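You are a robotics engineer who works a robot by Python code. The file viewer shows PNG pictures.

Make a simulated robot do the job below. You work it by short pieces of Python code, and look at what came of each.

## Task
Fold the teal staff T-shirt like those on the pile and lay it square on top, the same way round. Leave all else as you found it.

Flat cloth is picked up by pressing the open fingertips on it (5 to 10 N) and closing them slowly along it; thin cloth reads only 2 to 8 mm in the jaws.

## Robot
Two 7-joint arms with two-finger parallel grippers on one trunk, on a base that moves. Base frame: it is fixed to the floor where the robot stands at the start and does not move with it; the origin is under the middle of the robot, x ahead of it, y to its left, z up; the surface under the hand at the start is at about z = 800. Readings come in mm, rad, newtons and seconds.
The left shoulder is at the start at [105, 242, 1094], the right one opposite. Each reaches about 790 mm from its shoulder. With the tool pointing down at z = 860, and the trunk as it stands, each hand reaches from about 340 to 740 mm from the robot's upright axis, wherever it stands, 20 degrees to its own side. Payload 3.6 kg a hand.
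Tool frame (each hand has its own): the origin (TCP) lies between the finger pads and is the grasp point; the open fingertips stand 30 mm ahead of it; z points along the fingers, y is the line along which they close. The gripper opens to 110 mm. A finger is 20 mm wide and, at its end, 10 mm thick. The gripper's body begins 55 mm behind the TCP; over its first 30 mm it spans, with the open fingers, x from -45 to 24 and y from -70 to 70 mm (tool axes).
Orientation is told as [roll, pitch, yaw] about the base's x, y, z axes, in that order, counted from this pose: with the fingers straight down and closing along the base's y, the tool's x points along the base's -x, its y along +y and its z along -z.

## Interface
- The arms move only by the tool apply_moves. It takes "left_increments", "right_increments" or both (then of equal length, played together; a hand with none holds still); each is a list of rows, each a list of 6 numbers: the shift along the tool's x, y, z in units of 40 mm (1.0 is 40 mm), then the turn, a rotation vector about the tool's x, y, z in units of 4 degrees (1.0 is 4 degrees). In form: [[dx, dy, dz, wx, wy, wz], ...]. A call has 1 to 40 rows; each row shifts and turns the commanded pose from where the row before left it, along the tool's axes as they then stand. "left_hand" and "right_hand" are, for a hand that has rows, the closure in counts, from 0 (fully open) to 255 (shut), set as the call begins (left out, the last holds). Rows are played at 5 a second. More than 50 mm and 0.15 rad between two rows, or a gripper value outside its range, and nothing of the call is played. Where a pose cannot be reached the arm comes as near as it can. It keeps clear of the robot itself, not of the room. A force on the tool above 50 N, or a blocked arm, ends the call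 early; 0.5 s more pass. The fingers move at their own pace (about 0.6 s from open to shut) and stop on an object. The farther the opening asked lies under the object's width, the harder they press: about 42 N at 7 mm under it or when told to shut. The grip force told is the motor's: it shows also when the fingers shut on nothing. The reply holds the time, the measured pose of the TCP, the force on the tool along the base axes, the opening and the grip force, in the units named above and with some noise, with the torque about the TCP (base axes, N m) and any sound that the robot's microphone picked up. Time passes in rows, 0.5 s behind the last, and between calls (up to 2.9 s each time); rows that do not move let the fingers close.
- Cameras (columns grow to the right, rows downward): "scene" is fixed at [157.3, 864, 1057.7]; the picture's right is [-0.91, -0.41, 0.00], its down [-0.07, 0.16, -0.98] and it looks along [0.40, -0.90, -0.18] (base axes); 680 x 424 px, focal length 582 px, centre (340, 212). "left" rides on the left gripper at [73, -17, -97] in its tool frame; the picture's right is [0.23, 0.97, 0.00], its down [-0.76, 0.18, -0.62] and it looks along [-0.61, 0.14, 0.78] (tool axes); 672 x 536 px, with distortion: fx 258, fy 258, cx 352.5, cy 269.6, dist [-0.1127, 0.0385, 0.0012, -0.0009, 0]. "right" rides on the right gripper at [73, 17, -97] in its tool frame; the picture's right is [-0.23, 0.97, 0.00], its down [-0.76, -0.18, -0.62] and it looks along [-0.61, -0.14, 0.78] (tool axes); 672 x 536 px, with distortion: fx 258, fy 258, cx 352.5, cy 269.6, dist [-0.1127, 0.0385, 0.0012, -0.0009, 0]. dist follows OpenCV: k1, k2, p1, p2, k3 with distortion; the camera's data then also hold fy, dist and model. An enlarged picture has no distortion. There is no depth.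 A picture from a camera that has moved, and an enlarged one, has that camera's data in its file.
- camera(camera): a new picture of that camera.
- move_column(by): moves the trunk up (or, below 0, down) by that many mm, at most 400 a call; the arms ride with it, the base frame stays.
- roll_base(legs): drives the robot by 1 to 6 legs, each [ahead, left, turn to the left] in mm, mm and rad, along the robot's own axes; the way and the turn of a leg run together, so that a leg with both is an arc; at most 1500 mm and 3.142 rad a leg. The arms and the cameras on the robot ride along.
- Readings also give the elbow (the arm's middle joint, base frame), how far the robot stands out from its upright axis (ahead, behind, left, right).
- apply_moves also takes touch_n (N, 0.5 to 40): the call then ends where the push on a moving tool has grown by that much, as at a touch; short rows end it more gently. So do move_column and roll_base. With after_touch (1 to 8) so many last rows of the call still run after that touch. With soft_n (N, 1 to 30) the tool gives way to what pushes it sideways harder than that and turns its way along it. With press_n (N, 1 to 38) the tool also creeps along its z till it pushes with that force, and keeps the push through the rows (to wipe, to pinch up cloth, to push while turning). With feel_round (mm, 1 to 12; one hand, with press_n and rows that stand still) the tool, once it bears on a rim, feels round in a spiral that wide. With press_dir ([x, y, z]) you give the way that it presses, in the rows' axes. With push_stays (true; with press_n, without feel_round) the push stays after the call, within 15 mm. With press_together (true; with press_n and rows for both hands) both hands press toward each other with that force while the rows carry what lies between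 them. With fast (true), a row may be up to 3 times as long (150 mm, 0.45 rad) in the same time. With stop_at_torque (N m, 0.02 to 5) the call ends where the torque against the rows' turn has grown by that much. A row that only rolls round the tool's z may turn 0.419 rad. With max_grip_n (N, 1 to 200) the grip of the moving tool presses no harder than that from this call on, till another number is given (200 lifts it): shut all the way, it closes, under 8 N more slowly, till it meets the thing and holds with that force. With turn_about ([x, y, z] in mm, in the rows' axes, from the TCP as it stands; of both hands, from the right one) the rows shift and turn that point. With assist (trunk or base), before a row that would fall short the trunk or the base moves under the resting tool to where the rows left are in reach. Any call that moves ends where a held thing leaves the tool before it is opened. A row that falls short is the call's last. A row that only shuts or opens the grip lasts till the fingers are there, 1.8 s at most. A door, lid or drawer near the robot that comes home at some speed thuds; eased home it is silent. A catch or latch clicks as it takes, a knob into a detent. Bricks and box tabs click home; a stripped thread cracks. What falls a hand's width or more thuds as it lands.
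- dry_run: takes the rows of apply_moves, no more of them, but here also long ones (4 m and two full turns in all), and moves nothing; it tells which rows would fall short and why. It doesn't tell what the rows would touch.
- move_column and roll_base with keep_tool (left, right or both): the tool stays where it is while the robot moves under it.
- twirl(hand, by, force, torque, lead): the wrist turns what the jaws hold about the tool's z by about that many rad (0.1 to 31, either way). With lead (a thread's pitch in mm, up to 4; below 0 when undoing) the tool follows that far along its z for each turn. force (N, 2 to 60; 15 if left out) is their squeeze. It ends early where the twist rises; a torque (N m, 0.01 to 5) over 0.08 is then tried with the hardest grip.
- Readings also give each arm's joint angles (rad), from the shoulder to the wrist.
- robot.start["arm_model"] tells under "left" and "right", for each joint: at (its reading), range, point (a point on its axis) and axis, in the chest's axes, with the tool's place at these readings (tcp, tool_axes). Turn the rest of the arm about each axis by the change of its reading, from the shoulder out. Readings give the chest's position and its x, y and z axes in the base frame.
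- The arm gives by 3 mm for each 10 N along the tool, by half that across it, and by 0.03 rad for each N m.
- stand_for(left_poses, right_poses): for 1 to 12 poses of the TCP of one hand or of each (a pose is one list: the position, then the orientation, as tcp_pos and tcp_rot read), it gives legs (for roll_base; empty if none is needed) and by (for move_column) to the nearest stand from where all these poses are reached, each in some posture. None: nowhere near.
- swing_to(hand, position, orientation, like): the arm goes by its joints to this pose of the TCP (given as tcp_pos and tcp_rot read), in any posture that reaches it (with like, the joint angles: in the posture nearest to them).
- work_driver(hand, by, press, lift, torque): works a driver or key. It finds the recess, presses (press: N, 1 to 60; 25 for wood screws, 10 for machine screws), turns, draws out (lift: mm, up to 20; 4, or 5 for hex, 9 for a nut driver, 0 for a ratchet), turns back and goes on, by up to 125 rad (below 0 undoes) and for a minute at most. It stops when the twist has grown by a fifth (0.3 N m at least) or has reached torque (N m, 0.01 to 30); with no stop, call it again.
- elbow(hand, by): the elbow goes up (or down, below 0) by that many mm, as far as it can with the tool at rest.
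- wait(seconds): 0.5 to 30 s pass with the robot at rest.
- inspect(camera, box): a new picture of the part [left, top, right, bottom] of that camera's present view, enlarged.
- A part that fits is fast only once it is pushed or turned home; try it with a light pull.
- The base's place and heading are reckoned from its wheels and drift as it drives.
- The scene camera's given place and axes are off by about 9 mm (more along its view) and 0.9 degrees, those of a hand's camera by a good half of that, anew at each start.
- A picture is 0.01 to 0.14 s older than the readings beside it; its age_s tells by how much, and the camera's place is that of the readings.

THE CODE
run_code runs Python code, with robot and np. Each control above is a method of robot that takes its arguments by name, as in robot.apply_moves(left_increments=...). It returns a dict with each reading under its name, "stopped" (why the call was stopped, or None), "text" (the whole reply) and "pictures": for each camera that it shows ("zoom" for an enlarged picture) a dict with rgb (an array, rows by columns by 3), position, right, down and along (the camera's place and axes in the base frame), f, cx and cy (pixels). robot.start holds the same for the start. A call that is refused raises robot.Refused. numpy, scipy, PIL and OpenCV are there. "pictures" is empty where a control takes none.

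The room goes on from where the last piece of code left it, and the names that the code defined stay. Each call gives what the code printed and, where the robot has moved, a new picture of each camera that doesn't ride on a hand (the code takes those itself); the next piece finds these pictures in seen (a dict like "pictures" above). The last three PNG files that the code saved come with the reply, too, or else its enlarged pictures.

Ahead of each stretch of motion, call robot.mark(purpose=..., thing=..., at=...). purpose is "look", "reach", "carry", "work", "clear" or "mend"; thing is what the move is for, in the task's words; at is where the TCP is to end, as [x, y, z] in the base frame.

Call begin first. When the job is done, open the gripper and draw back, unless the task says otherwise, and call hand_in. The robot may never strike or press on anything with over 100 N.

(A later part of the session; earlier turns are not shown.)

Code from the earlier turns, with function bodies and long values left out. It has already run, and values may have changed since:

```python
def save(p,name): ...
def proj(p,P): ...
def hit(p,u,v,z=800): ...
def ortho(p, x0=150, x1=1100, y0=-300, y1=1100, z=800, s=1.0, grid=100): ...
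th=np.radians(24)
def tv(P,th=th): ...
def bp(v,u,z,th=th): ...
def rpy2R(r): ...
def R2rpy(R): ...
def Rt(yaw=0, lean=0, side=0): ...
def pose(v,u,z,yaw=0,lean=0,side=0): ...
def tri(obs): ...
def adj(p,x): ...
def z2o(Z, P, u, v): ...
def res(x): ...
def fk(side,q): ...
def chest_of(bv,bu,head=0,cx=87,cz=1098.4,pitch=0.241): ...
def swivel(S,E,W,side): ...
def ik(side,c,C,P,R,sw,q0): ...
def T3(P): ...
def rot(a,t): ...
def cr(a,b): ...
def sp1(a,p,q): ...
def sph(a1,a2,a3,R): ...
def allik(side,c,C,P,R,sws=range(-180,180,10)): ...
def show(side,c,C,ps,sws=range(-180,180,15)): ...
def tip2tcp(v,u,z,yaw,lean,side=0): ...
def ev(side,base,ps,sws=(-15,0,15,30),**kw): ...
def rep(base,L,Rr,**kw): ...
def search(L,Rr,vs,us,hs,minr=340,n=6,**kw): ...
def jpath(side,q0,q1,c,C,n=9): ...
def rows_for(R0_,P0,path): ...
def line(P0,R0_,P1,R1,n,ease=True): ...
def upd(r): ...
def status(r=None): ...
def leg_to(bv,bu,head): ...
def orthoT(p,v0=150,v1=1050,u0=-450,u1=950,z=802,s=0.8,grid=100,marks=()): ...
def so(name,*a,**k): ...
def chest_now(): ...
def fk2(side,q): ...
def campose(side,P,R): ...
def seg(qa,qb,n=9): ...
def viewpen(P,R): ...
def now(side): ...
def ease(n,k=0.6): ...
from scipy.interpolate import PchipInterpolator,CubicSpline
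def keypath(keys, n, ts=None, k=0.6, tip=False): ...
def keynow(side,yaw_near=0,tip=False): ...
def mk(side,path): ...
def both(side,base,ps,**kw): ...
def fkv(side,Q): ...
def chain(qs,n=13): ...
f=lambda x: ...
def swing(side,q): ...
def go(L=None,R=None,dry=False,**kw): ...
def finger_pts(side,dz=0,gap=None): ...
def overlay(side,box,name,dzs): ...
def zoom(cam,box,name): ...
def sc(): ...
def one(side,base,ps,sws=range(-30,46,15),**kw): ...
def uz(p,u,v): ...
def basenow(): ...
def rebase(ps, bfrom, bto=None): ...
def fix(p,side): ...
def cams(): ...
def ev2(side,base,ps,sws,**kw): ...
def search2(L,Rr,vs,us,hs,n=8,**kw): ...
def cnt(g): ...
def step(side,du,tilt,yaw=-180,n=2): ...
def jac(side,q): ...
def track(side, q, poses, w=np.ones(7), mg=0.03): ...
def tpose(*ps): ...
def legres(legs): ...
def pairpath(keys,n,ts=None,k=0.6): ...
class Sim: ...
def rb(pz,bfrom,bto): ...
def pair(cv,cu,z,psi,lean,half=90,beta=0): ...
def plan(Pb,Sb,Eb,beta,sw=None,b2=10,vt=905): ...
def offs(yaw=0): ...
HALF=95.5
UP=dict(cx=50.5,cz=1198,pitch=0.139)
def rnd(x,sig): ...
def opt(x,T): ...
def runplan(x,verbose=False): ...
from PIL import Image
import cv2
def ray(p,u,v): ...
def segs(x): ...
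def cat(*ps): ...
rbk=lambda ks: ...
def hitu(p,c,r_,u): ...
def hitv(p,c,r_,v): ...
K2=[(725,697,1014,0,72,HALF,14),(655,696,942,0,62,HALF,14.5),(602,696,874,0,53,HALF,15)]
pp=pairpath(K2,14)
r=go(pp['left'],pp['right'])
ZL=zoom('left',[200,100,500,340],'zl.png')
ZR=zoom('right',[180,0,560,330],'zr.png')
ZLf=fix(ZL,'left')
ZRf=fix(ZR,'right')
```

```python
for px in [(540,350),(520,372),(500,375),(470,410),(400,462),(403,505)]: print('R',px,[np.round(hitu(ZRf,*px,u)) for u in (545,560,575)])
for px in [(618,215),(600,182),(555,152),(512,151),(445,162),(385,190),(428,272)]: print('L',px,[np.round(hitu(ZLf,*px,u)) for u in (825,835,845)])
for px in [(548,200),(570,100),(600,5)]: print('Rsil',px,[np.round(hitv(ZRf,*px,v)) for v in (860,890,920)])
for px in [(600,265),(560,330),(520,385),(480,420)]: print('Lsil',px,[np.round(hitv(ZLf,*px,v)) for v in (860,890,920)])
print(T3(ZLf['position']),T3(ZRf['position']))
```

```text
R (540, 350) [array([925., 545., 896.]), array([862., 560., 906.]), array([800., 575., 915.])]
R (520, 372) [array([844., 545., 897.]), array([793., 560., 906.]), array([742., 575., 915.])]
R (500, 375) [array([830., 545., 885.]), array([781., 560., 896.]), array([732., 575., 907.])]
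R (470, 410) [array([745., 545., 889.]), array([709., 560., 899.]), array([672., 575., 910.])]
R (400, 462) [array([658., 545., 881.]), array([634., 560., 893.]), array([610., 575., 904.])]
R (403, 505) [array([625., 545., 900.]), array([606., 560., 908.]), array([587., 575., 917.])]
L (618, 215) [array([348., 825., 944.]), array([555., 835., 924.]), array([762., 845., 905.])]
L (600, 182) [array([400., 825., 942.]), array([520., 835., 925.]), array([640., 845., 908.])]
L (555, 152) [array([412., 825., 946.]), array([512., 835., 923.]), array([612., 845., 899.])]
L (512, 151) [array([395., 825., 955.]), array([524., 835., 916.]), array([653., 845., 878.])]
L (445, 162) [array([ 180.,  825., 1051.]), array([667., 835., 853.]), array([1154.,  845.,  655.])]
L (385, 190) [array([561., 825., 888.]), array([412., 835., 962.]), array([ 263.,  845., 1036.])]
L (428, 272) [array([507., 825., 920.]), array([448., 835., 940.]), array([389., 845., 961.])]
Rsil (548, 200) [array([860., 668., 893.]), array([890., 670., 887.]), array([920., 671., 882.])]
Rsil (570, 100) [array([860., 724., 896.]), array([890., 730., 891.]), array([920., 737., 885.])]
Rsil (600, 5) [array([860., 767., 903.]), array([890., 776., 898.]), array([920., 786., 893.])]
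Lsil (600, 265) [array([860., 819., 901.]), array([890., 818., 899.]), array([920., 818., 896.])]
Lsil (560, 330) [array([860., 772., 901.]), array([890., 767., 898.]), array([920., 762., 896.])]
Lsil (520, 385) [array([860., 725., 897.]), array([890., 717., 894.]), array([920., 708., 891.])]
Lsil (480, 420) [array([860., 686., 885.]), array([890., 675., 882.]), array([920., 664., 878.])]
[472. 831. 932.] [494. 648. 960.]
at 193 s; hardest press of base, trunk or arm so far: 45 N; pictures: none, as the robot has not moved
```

```python
Ka=[(602.8,695.5,873,0,53,HALF,15),(589,696,870,0,53,HALF,15)]
Kb=[Ka[-1],(545,695,871,0,50,HALF,15),(520,688,905,0,46,HALF,15),(530,675,1010,0,45,HALF,15)]
sm=Sim(basenow(),UP)
for nm,K in (('a',Ka),('b',Kb)): sm.arms(pairpath(K,10)); sm.rep(nm)
pa=cat(pairpath(Ka,4),pairpath(Kb,16)); go(pa['left'],pa['right'],dry=True)
print(cnt(22),cnt(20))
for key in Kb:
    P,R_=pair(*key)['left']; print(np.round(T3(P+R_@np.array([73,-17,-97.]))))
```

```text
a: 
   left el u 768..769 zmin 901 end [149. 769. 901.] mg 0.54 err 0.0 q [ 0.27  0.28 -0.22  1.98  0.4  -1.37 -0.81]
   right el u 363..370 zmin 1217 end [ 472.  370. 1219.] mg 0.03 err 0.0 q [ 1.86 -0.28 -2.39  1.63 -2.84  1.41  0.41]
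b: 
   left el u 707..770 zmin 895 end [236. 707. 915.] mg 0.16 err 0.0 q [ 0.51  0.01 -0.04  2.35  0.96 -2.51 -0.53]
   right el u 319..380 zmin 1221 end [ 464.  319. 1334.] mg 0.03 err 0.0 q [ 2.22 -0.1  -2.06  1.98 -2.47  1.49  0.19]
left max step mm 16 deg 1.5
right max step mm 16 deg 1.5
DRY: every row is in reach
204 209
[462. 833. 933.]
[422. 833. 940.]
[401. 827. 981.]
[ 413.  815. 1088.]
at 193 s; hardest press of base, trunk or arm so far: 45 N; pictures: scene
```

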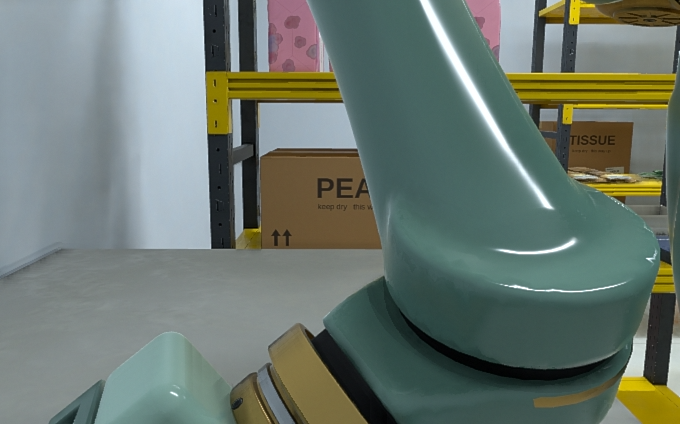

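```python
pp=pairpath(Ka,4)
r=go(pp['left'],pp['right'])
if r is not None and r['stopped'] is None:
    pp=pairpath(Kb,18); p0=pair(*Kb[0])
    robot.mark(purpose='clear',thing='teal staff T-shirt',at=list(map(float,pp['left'][-1][0])))
    r=go([p0['left']]*2+pp['left'],[p0['right']]*2+pp['right'],left_hand=200,right_hand=200)
    L,R=cams()
```

```text
left max step mm 4 deg 0.5
right max step mm 4 deg 0.7
stopped: None
left joints allow a turn about the tool's z of: [4.014, -1.047]|right joints allow a turn about the tool's z of: [2.618, -3.491]|hardest press of base, trunk or arm so far: 45 N|stops so far: 1
t 194.3 base [ 86. 423.] 12.8 chest [ 136.  436. 1199.] pitch 7.9
left tcp [565.  785.7 888.4] tip [588.2 791.8 870.3] F [1.0, 0.6, 0.5] gap 4.9 grip 32.5 elbow [149. 773. 898.] q [ 0.27  0.29 -0.22  1.99  0.4  -1.38 -0.81]
right tcp [567.7 596.2 891.2] tip [590.9 602.3 873.1] F [2.2, 1.0, 3.0] gap 6.7 grip 29.0 elbow [ 473.  369. 1219.] q [ 1.86 -0.27 -2.38  1.63 -2.83  1.42  0.39]
left max step mm 15 deg 1.3
right max step mm 15 deg 1.3
stopped: None
left joints allow a turn about the tool's z of: [3.142, -0.524]|right joints allow a turn about the tool's z of: [3.142, -3.665]|hardest press of base, trunk or arm so far: 45 N|stops so far: 1
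t 199.3 base [ 86. 424.] 12.8 chest [ 135.  436. 1198.] pitch 7.9
left tcp [ 509.8  765.2 1032.6] tip [ 530.3  770.5 1011.3] F [0.8, 0.2, 1.3] gap 24.1 grip 0.0 elbow [237. 703. 917.] q [ 0.51 -0.01 -0.02  2.35  0.95 -2.52 -0.54]
right tcp [ 508.1  573.2 1028.2] tip [ 528.5  578.8 1006.9] F [-0.6, -0.6, 0.3] gap 23.7 grip 0.0 elbow [ 465.  316. 1333.] q [ 2.2  -0.09 -2.06  1.99 -2.5   1.51  0.18]
at 199 s; hardest press of base, trunk or arm so far: 45 N; pictures: scene, l.png, r.png
```

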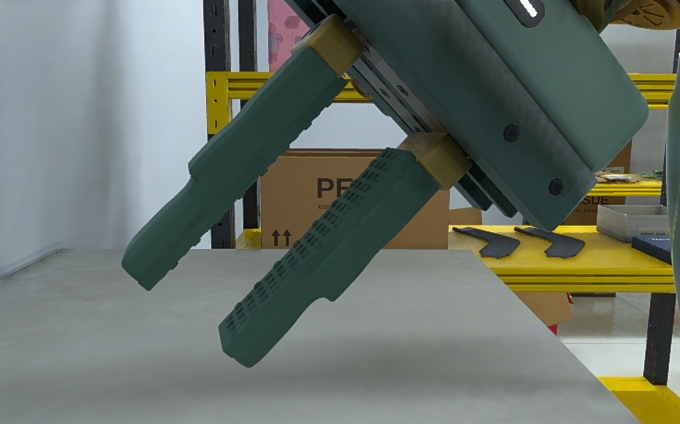

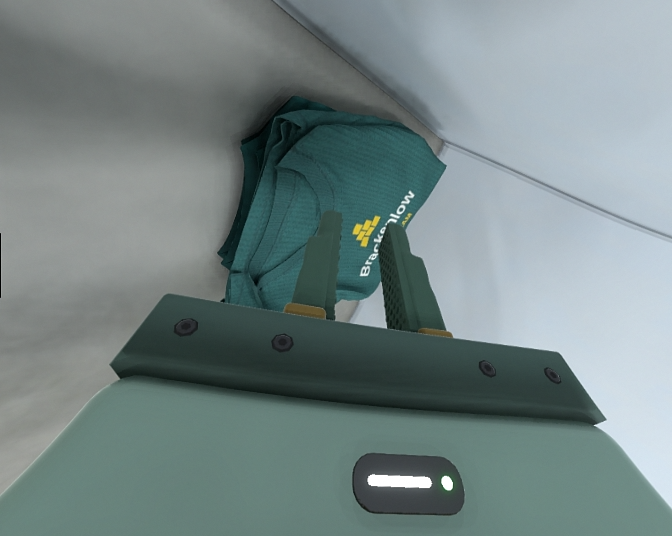

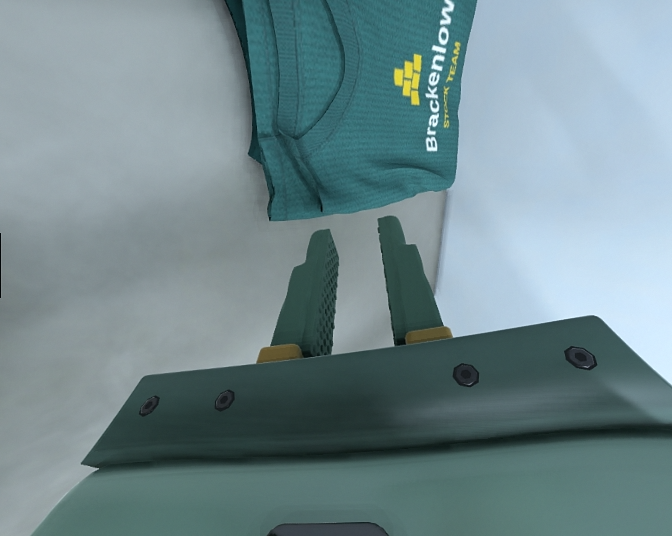

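```python
ZL=zoom('left',[205,85,455,315],'zl.png'); ZR=zoom('right',[210,0,490,235],'zr.png')
ZLf=fix(ZL,'left'); ZRf=fix(ZR,'right')
a=orthoT(ZLf,520,980,490,900,880,1.6,50); b=orthoT(ZRf,520,980,490,900,880,1.6,50)
Image.fromarray(np.hstack([a,b])).save('o.png')
```

```text
at 199 s; hardest press of base, trunk or arm so far: 45 N; pictures: zl.png, zr.png, o.png
```

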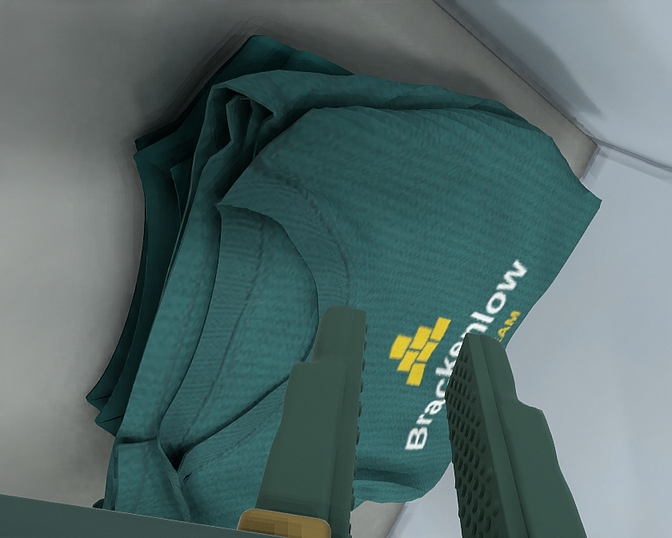

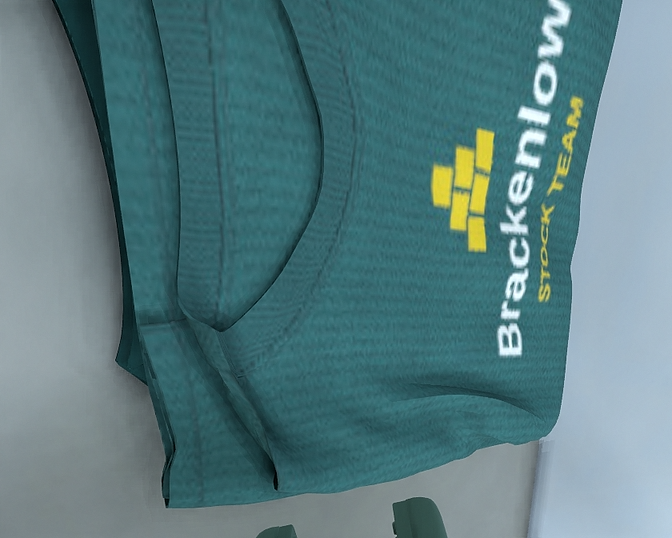

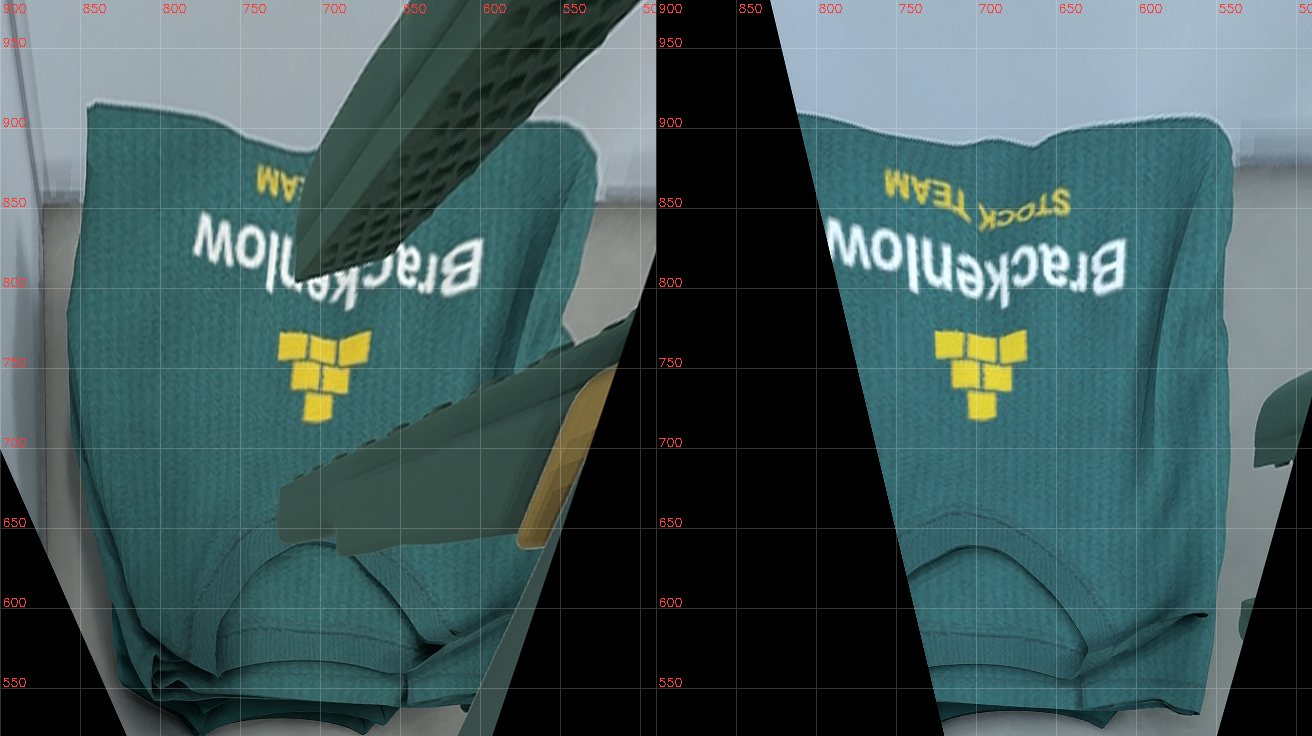

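```python
for nm,a,b in [('B top',(408,447),(501,356)),('tri tip',(391,352),(432,186)),('hem notch',(117,443),(141,326)),('collar tuck',(180,470),(222,331)),('STOCK M',(515,314),(576,100)),('pile tip',(97,420),(118,360))]:
    Xp,e=tri([(ZLf,*a),(ZRf,*b)]); print(nm,np.round(T3(Xp)),np.round(e,1))
Z1=zoom('left',[235,90,345,190],'z1.png'); Z2=zoom('left',[350,100,460,200],'z2.png'); Z3=zoom('right',[240,110,470,235],'z3.png')
```

```text
B top [797. 608. 884.] [0.1 0.1]
tri tip [721. 696. 878.] [0.2 0.2]
hem notch [548. 634. 864.] [2. 2.]
collar tuck [571. 630. 888.] [1.1 1.1]
STOCK M [825. 744. 900.] [0.6 0.6]
pile tip [554. 621. 825.] [4.9 4.9]
at 199 s; hardest press of base, trunk or arm so far: 45 N; pictures: z1.png, z2.png, z3.png
```

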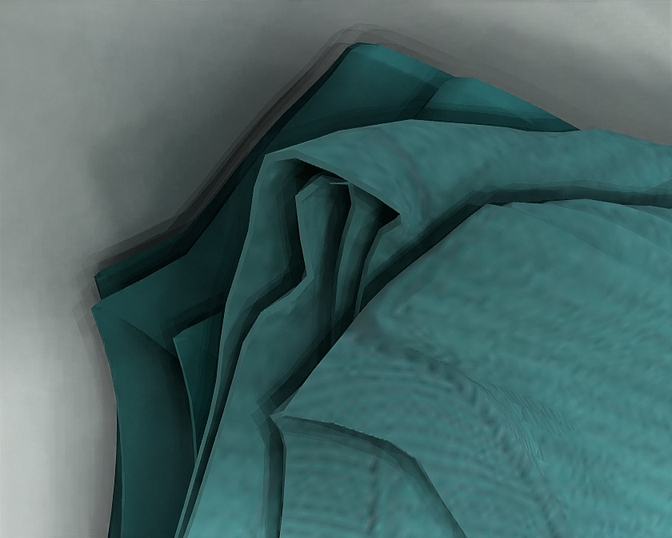

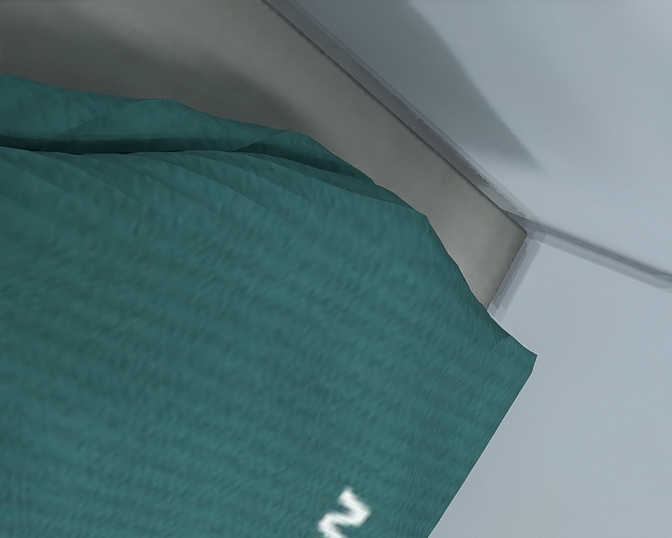

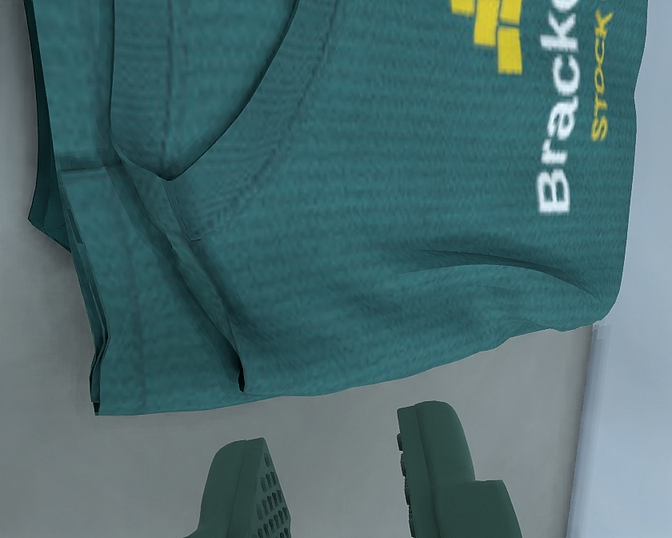

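```python
L0,R0,ZL0,ZR0=L,R,ZLf,ZRf
Kc=[Kb[-1],(660,678,1075,0,54,HALF,15),(820,680,1115,0,64,HALF,15)]
pl=pairpath(Kc,14)['left']
sm=Sim(basenow(),UP); sm.arms({'left':pl}); sm.rep('look')
robot.mark(purpose='look',thing='teal staff T-shirt',at=list(map(float,pl[-1][0])))
r=go(pl,None)
if r is not None:
    L,R=cams(); so('o.png',L,520,980,490,900,875,1.8,50)
```

```text
look: 
   left el u 708..767 zmin 919 end [ 377.  760. 1074.] mg 0.19 err 0.0 q [ 1.23  0.11 -0.43  1.18  0.43 -1.33 -0.78]
left max step mm 29 deg 1.8
stopped: None
left joints allow a turn about the tool's z of: [2.793, -1.571]|hardest press of base, trunk or arm so far: 45 N|stops so far: 1
t 202.7 base [ 86. 424.] 12.8 chest [ 135.  436. 1198.] pitch 7.9
left tcp [ 793.1  769.  1126.5] tip [ 819.1  776.2 1113.2] F [0.6, 0.1, 0.2] gap 24.1 grip 0.0 elbow [ 375.  763. 1074.] q [ 1.22  0.11 -0.43  1.18  0.43 -1.33 -0.76]
right tcp [ 508.1  573.2 1028.2] tip [ 528.5  578.8 1006.9] F [-0.1, 0.1, -0.2] gap 23.7 grip 0.1 elbow [ 465.  316. 1333.] q [ 2.2  -0.09 -2.06  1.99 -2.5   1.51  0.18]
at 203 s; hardest press of base, trunk or arm so far: 45 N; pictures: scene, l.png, r.png, o.png
```

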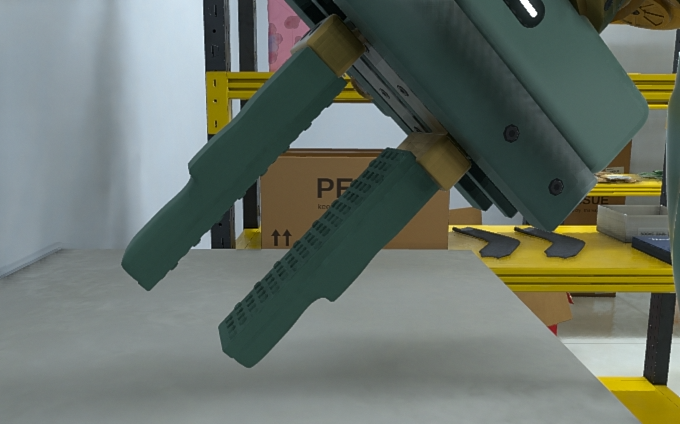

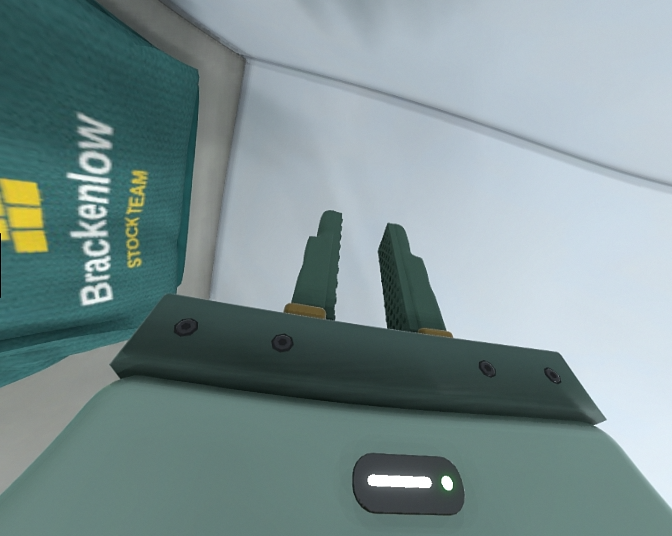

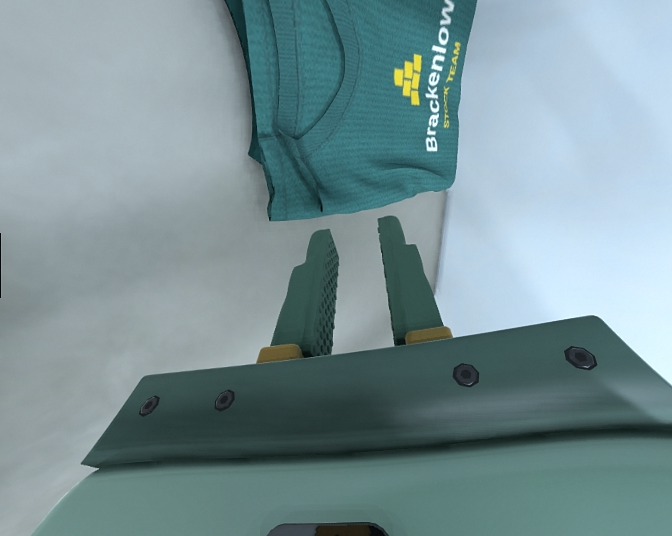

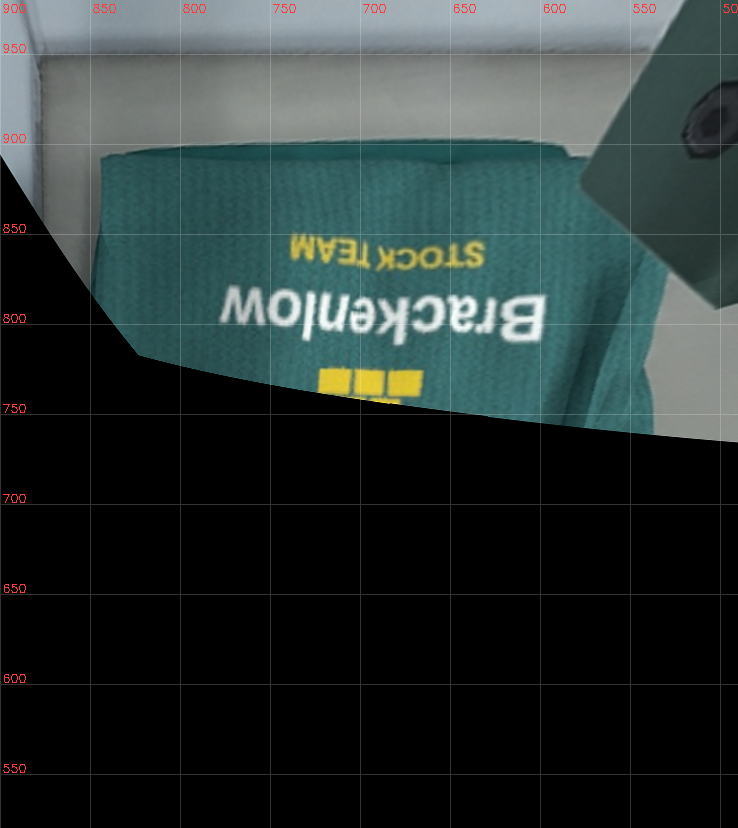

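```python
Z4=zoom('left',[0,20,240,380],'z4.png'); Z4f=fix(Z4,'left')
print(T3(L['position']))
# plane sweep between the new left view and the earlier left and right views
from scipy.ndimage import uniform_filter, gaussian_filter
def og(p,z,v0=700,v1=920,u0=520,u1=880):
    vs=np.arange(v1,v0,-1.); us=np.arange(u1,u0,-1.); V,U=np.meshgrid(vs,us,indexing='ij')
    uv=np.nan_to_num(proj(p,np.stack([V*np.cos(th)-U*np.sin(th),V*np.sin(th)+U*np.cos(th),np.full_like(V,z)],-1)),nan=-10).astype(np.float32)
    return cv2.remap(p['rgb'],uv[...,0],uv[...,1],cv2.INTER_LINEAR).astype(float)
for nm,a,b in [('w end',(82,115),(516,262)),('far-left corner',(198,70),(601,202)),('M',(140,172),(515,314))]:
    Xp,e=tri([(L,*a),(ZL0,*b)]); print(nm,np.round(T3(Xp)),np.round(e,1))
for nm,a,b in [('B',(82,303),(501,356)),('S',(134,266),(544,301)),('M',(140,172),(576,100)),('tri corner r',(46,250),(484,250)),('tri corner l',(37,182),(493,131))]:
    Xp,e=tri([(L,*a),(ZR0,*b)]); print(nm,np.round(T3(Xp)),np.round(e,1))
```

```text
[ 682.  813. 1151.]
w end [795. 780. 894.] [0.3 0.3]
far-left corner [878. 842. 895.] [0.2 0.2]
M [830. 743. 897.] [0.2 0.2]
B [787. 610. 888.] [2.4 2.4]
S [830. 642. 892.] [1.6 1.6]
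M [829. 744. 900.] [0.6 0.6]
tri corner r [772. 669. 880.] [0.1 0.1]
tri corner l [773. 726. 880.] [1.1 1.1]
at 203 s; hardest press of base, trunk or arm so far: 45 N; pictures: z4.png
```

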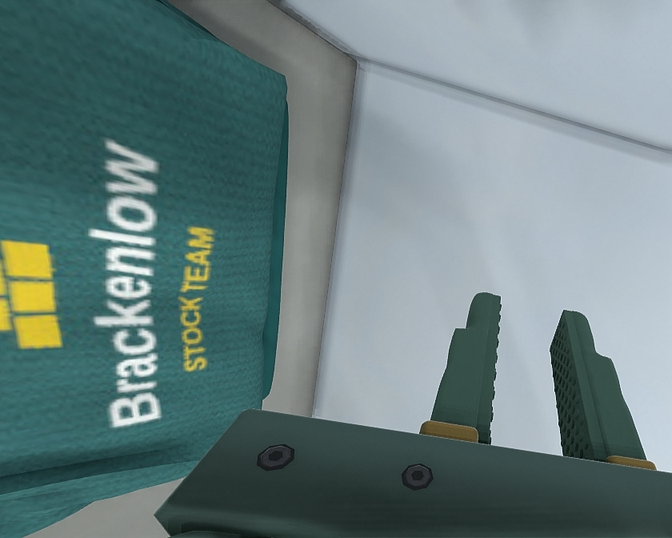

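```python
from scipy.spatial.transform import Rotation as Rot, Slerp
def slpath(side,tips,R1,n,f=(0,1)):
    P0,R0_=now(side); t0=np.array(T3(P0+30*R0_[:,2]))
    K=np.array([t0]+list(tips),float); d=np.linalg.norm(np.diff(K,axis=0),axis=1)+1e-6; ts=np.r_[0,np.cumsum(d)]/d.sum()
    s=ease(n,0.6); Xs=PchipInterpolator(ts,K)(s); sl=Slerp([0,1],Rot.from_matrix([R0_,R1])); out=[]
    for x,si in zip(Xs,s):
        Rm=sl(float(np.clip((si-f[0])/(f[1]-f[0]),0,1))).as_matrix(); out.append((np.array(bp(*x))-30*Rm[:,2],Rm))
    return out
for lean in (42,48,55):
    R1=Rt(-180,lean,0)
    p1=slpath('left',[(795,715,1030),(790,695,930)],R1,16)
    p2=[(np.array(bp(790,695,z))-30*R1[:,2],R1) for z in (900,875,858)]+[(np.array(bp(815,695,858))-30*R1[:,2],R1)]
    sm=Sim(basenow(),UP); sm.arms({'left':p1}); sm.rep('in'); sm.arms({'left':p2}); sm.rep('press')
    print(np.round(T3(R1[:,2]*100)),np.round(T3(R1@np.array([73,-17,-97.])))); go(p1+p2,None,dry=True)
```

```text
in: 
   left el u 762..796 zmin 1055 end [ 368.  782. 1072.] mg 0.52 err 0.1 q [ 1.25  0.22 -0.97  1.02  0.96 -1.21 -2.36]
press: 
   left el u 727..776 zmin 1051 end [ 385.  727. 1076.] mg 0.37 err 0.0 q [ 1.27  0.04 -1.01  0.54  0.92 -0.85 -2.63]
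[ 67.  -0. -74.] [-11.  17. 121.]
left max step mm 30 deg 8.5
DRY: every row is in reach
in: 
   left el u 762..803 zmin 1050 end [ 356.  798. 1064.] mg 0.52 err 0.1 q [ 1.22  0.29 -1.04  1.12  0.86 -1.09 -2.28]
press: 
   left el u 750..792 zmin 1041 end [ 372.  750. 1059.] mg 0.52 err 0.0 q [ 1.22  0.12 -1.09  0.7   0.81 -0.76 -2.48]
[ 74.   0. -67.] [-23.  17. 119.]
left max step mm 30 deg 8.4
DRY: every row is in reach
in: 
   left el u 762..813 zmin 1045 end [ 345.  813. 1057.] mg 0.52 err 0.2 q [ 1.19  0.34 -1.12  1.2   0.7  -0.95 -2.16]
press: 
   left el u 766..806 zmin 1033 end [ 362.  766. 1048.] mg 0.59 err 0.0 q [ 1.18  0.19 -1.19  0.8   0.61 -0.63 -2.28]
[ 82.  -0. -57.] [-38.  17. 115.]
left max step mm 30 deg 8.3
DRY: every row is in reach
at 203 s; hardest press of base, trunk or arm so far: 45 N; pictures: scene
```

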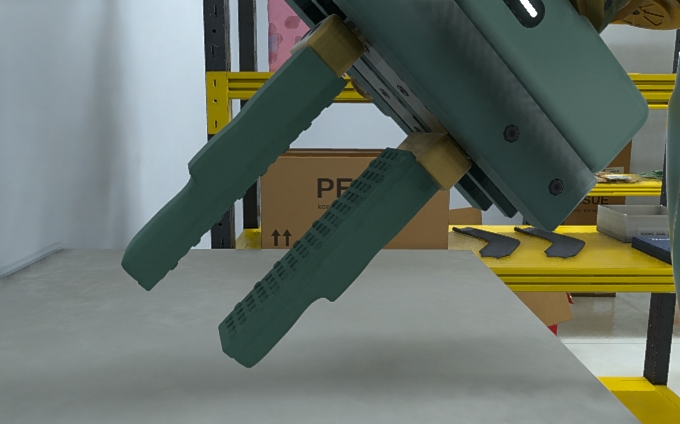

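```python
R1=Rt(-180,42,0)
p1=slpath('left',[(800,715,1060),(790,695,1000)],R1,17)
sm=Sim(basenow(),UP); sm.arms({'left':p1}); sm.rep('in')
robot.mark(purpose='reach',thing='teal staff T-shirt',at=list(map(float,np.array(bp(790,695,862))-30*R1[:,2])))
r=go(p1,None,left_hand=0)
if r is not None:
    L,R=cams(); so('o.png',L,520,980,490,900,870,1.8,50)
```

```text
in: 
   left el u 762..793 zmin 1070 end [ 376.  785. 1096.] mg 0.52 err 0.1 q [ 1.32  0.22 -0.88  1.09  1.05 -1.41 -2.32]
left max step mm 10 deg 8.0
stopped: None
left joints allow a turn about the tool's z of: [0.698, -4.363]|hardest press of base, trunk or arm so far: 45 N|stops so far: 1
t 206.4 base [ 86. 424.] 12.8 chest [ 135.  436. 1198.] pitch 7.9
left tcp [ 770.7  696.8 1023. ] tip [ 790.9  696.8 1000.8] F [-0.1, 0.4, -0.3] gap 110.0 grip 0.0 elbow [ 376.  786. 1098.] q [ 1.32  0.23 -0.9   1.09  1.04 -1.4  -2.31]
right tcp [ 508.2  573.  1028.2] tip [ 528.6  578.6 1006.9] F [-0.2, 0.6, -0.4] gap 23.7 grip 0.0 elbow [ 465.  316. 1333.] q [ 2.2  -0.09 -2.06  1.99 -2.5   1.51  0.18]
at 206 s; hardest press of base, trunk or arm so far: 45 N; pictures: scene, l.png, r.png, o.png
```

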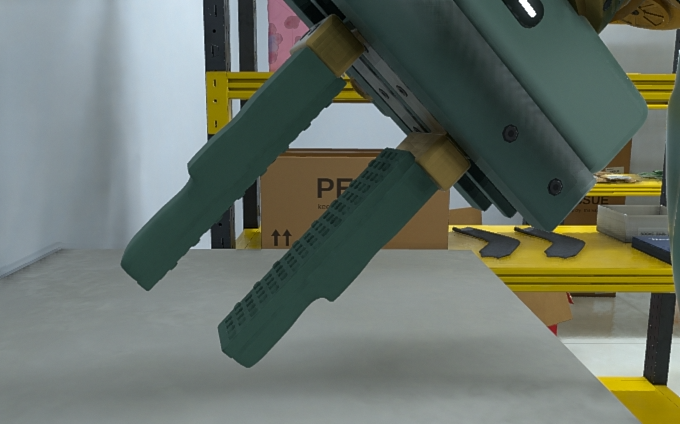

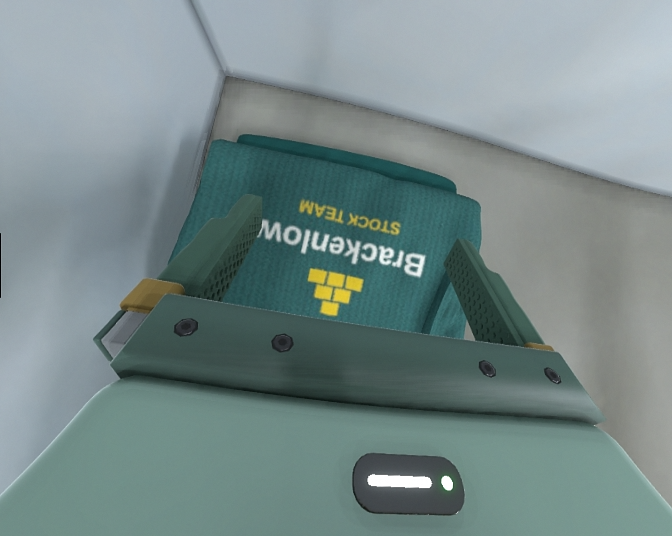

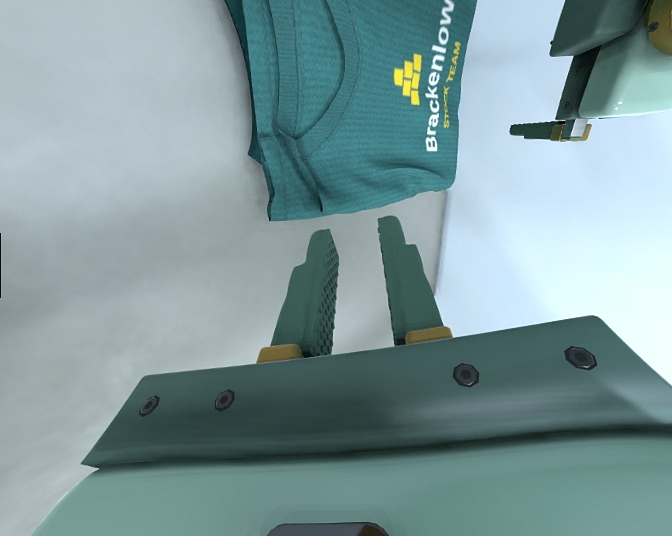

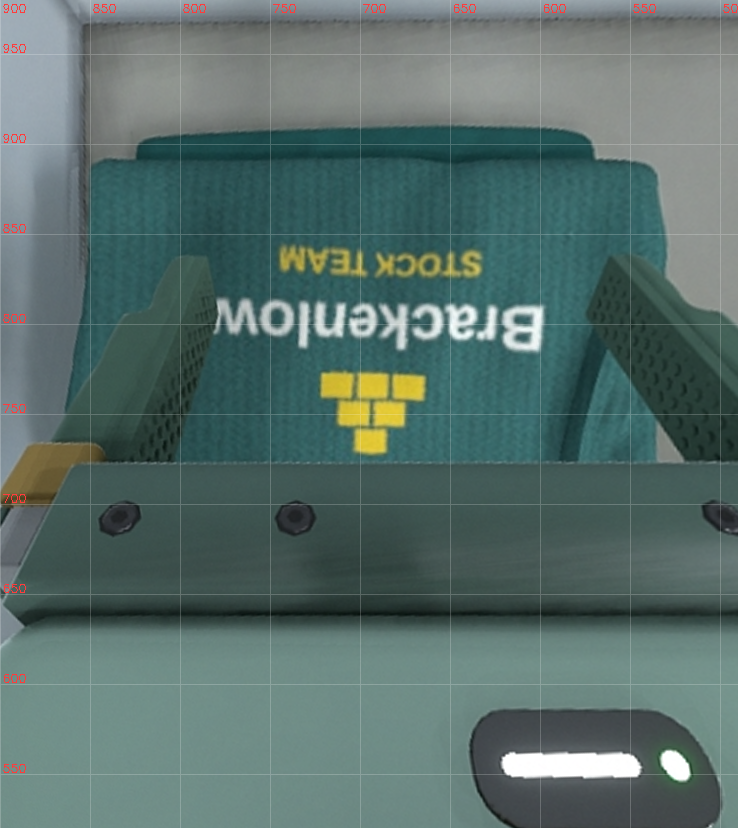

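```python
Ltop0=L; Rb0=R
pz=lambda v,u,z:(np.array(bp(v,u,z))-30*R1[:,2],R1)
r=go([pz(790,695,z) for z in (990,968,942,918,900,890)],None)
if r is not None and r['stopped'] is None:
    r=go([pz(790,695,z) for z in np.arange(886,847,-3.)],None,touch_n=6)
    L,R=cams()
```

```text
left max step mm 26 deg 0.4
stopped: None
left joints allow a turn about the tool's z of: [0.698, -6.109]|hardest press of base, trunk or arm so far: 45 N|stops so far: 1
t 208.0 base [ 86. 424.] 12.8 chest [ 135.  436. 1198.] pitch 7.9
left tcp [768.6 693.8 910.6] tip [788.6 693.7 888.2] F [0.2, 1.1, 0.4] gap 110.0 grip 0.1 elbow [ 363.  772. 1058.] q [ 1.19  0.19 -0.96  0.95  0.89 -1.11 -2.41]
right tcp [ 508.2  573.2 1028.2] tip [ 528.6  578.7 1006.9] F [-0.3, -0.2, -0.5] gap 23.7 grip 0.1 elbow [ 465.  316. 1333.] q [ 2.2  -0.09 -2.06  1.99 -2.5   1.51  0.18]
left max step mm 3 deg 0.5
stopped: stopped in row 9 (left hand): the force on the tool changed by as much as was asked; the commanded pose now lies on the row's line, as far along as the tool got
left joints allow a turn about the tool's z of: [0.698, -6.109]|hardest press of base, trunk or arm so far: 45 N|stops so far: 1|stopped in row 9 (left hand): the force on the tool changed by as much as was asked; the commanded pose now lies on the row's line, as far along as the tool got
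t 210.3 base [ 86. 424.] 12.8 chest [ 134.  436. 1198.] pitch 7.8
left tcp [770.7 694.2 895.7] tip [790.8 694.3 873.4] F [-0.4, 0.1, 3.9] gap 110.0 grip 0.1 elbow [ 365.  766. 1054.] q [ 1.18  0.17 -0.97  0.89  0.87 -1.04 -2.43]
right tcp [ 507.5  572.9 1028.4] tip [ 527.9  578.5 1007.1] F [1.0, 0.3, -0.3] gap 23.7 grip 0.1 elbow [ 465.  316. 1333.] q [ 2.2  -0.09 -2.06  1.99 -2.5   1.51  0.18]
at 210 s; hardest press of base, trunk or arm so far: 45 N; pictures: scene, l.png, r.png
```

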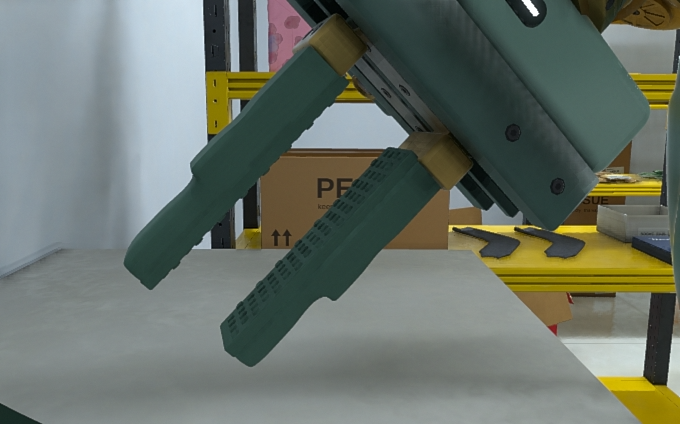

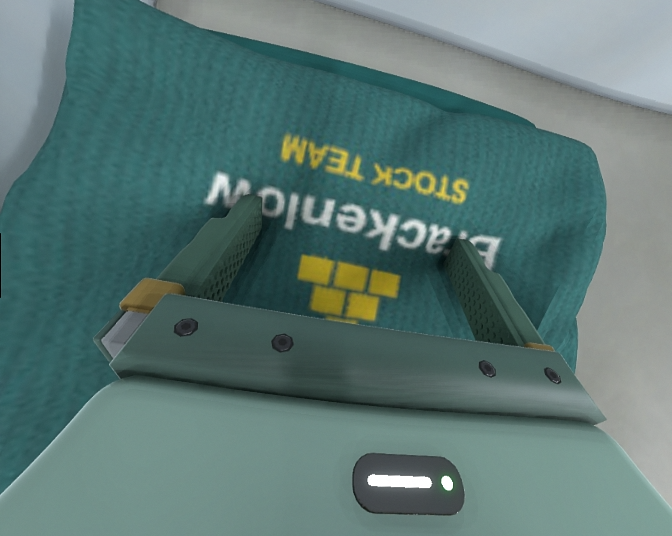

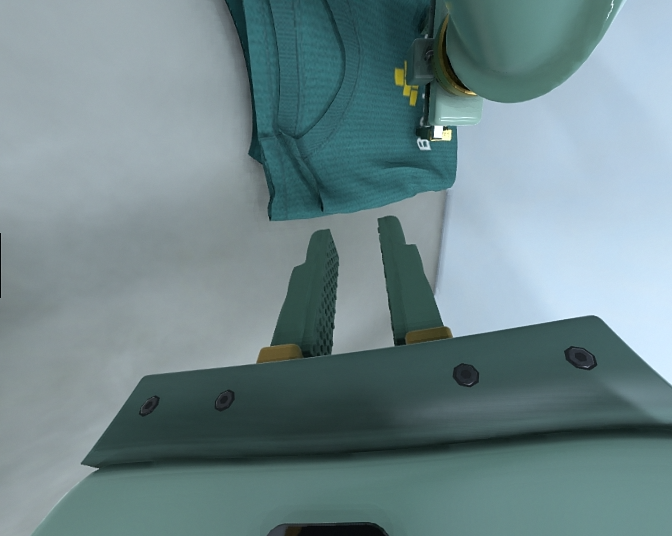

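```python
Zb=zoom('right',[215,60,365,235],'zb.png')
pd=(R1.T@np.array([0,0,-1.])).round(3).tolist(); print(pd)
stepv=lambda d:[*(R1.T@np.array([np.cos(th),np.sin(th),0])*d/40).tolist(),0,0,0]
robot.mark(purpose='work',thing='teal staff T-shirt',at=list(map(float,pz(812,695,872)[0])))
r=robot.apply_moves(left_increments=[stepv(0),stepv(0)]+[stepv(2.5)]*4,press_n=8,press_dir=pd); status(r)
L,R=cams(); Za=zoom('right',[215,60,365,235],'za.png')
Image.fromarray(np.hstack([Zb['rgb'],Za['rgb']])).save('cmp.png')
```

```text
[-0.669, -0.0, 0.743]
stopped: None
left joints allow a turn about the tool's z of: [0.524, -5.934]|hardest press of base, trunk or arm so far: 45 N|stops so far: 1
t 211.9 base [ 86. 424.] 12.8 chest [ 134.  436. 1200.] pitch 7.8
left tcp [781.1 695.1 895. ] tip [801.1 695.2 872.7] F [-4.4, -1.5, 7.4] gap 110.0 grip 0.0 elbow [ 373.  755. 1061.] q [ 1.21  0.13 -0.98  0.79  0.88 -1.   -2.49]
right tcp [ 507.8  572.3 1028.3] tip [ 528.1  577.8 1007. ] F [0.3, -0.1, -1.1] gap 23.7 grip 0.0 elbow [ 465.  316. 1333.] q [ 2.2  -0.09 -2.06  1.99 -2.5   1.51  0.18]
at 213 s; hardest press of base, trunk or arm so far: 45 N; pictures: scene, r.png, za.png, cmp.png
```

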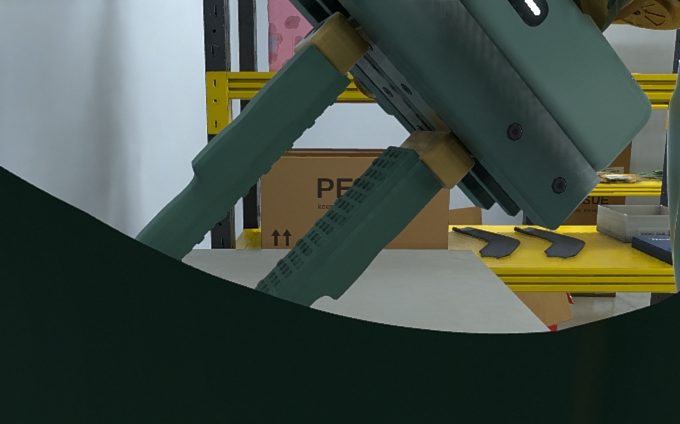

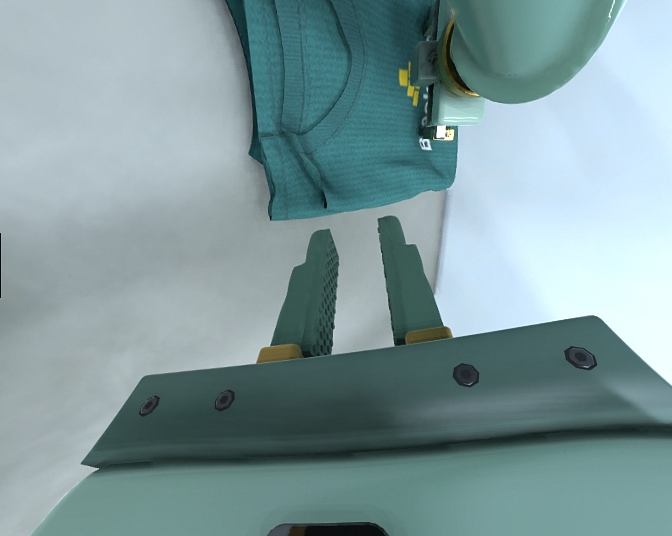

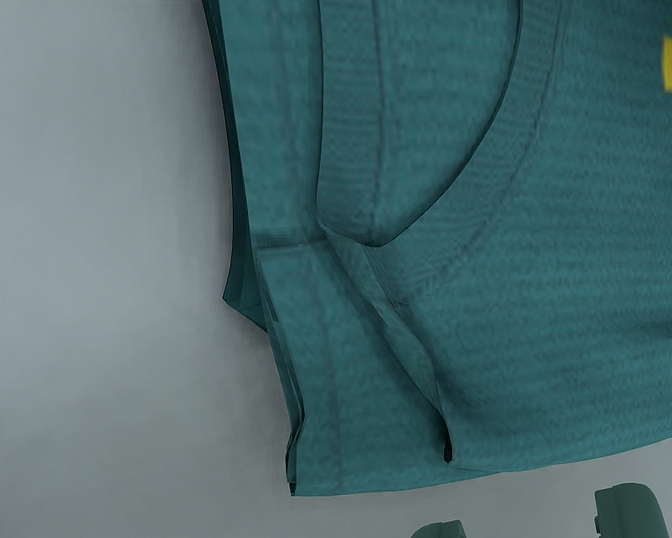

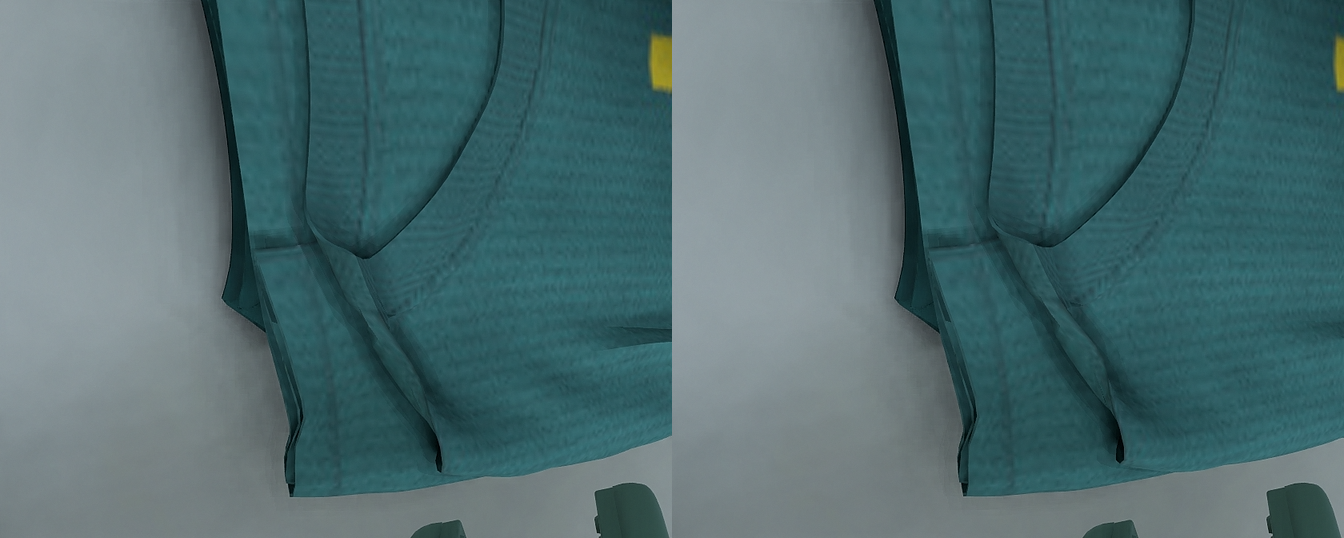

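```python
L,R=cams(); so('o.png',L,700,980,490,900,875,1.8,50)
```

```text
at 213 s; hardest press of base, trunk or arm so far: 45 N; pictures: l.png, r.png, o.png
```

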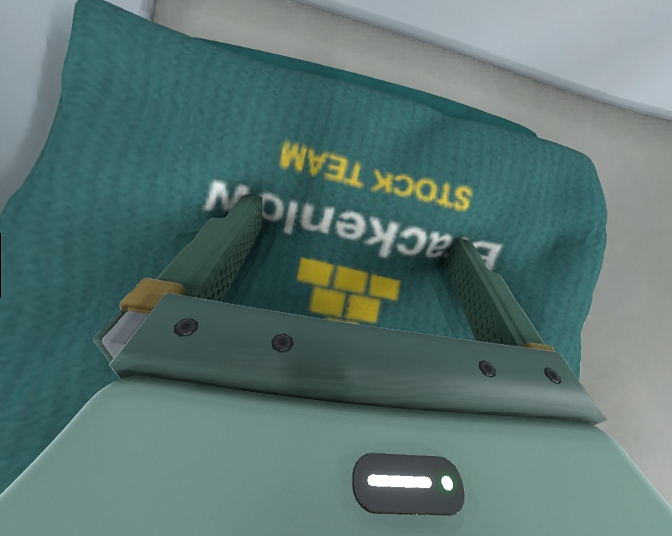

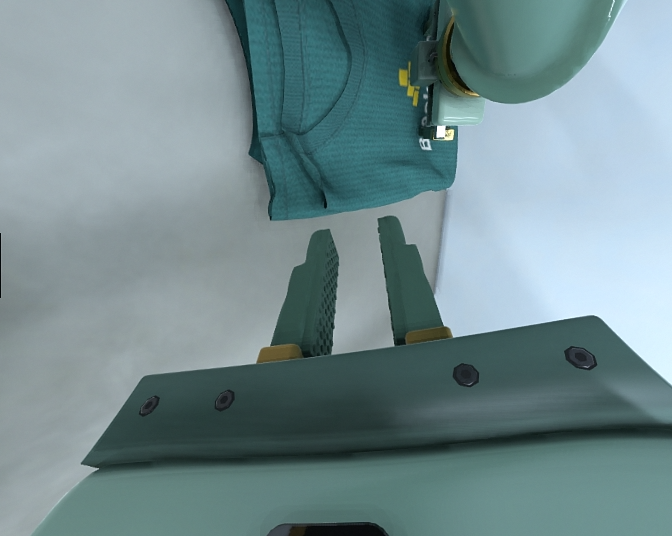

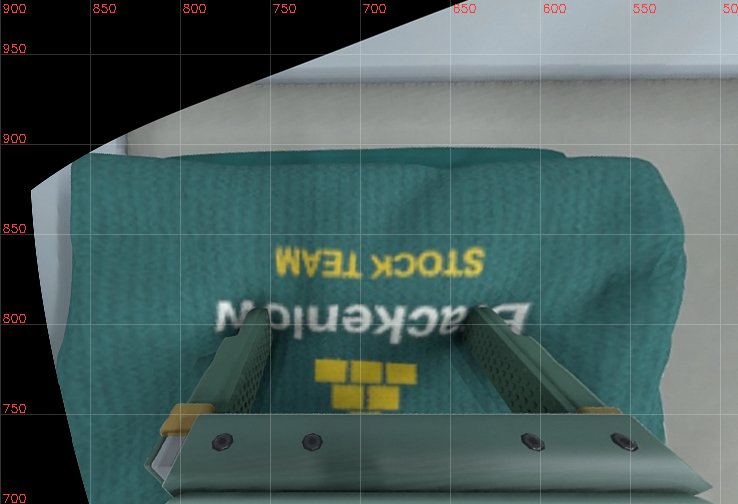

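```python
for uu,ln,yaw in ((690,42,-180),(700,35,-180),(690,30,-180),(700,42,-165)):
    R2=Rt(yaw,ln,0)
    p2=slpath('left',[(797,695,925),(710,695,1030),(590,uu,1085)],R2,16,f=(0.2,1))
    sm=Sim(basenow(),UP); sm.arms({'left':p2}); sm.rep(f'{uu} {ln} {yaw}')
```

```text
690 42 -180: 
   left el u 758..894 zmin 1063 end [ 302.  894. 1098.] mg 0.40 err 0.0 q [ 1.26  0.64 -0.84  2.11  1.54 -2.1  -1.57]
700 35 -180: 
   left el u 758..894 zmin 1063 end [ 309.  894. 1115.] mg 0.50 err 0.0 q [ 1.33  0.64 -0.86  2.01  1.72 -2.17 -1.56]
690 30 -180: 
   left el u 758..885 zmin 1063 end [ 323.  885. 1129.] mg 0.53 err 0.0 q [ 1.4   0.59 -0.9   1.94  1.84 -2.25 -1.5 ]
700 42 -165: 
   left el u 758..894 zmin 1063 end [ 298.  894. 1089.] mg 0.40 err 0.0 q [ 1.22  0.64 -0.78  2.11  1.55 -2.12 -1.34]
at 213 s; hardest press of base, trunk or arm so far: 45 N; pictures: none, as the robot has not moved
```

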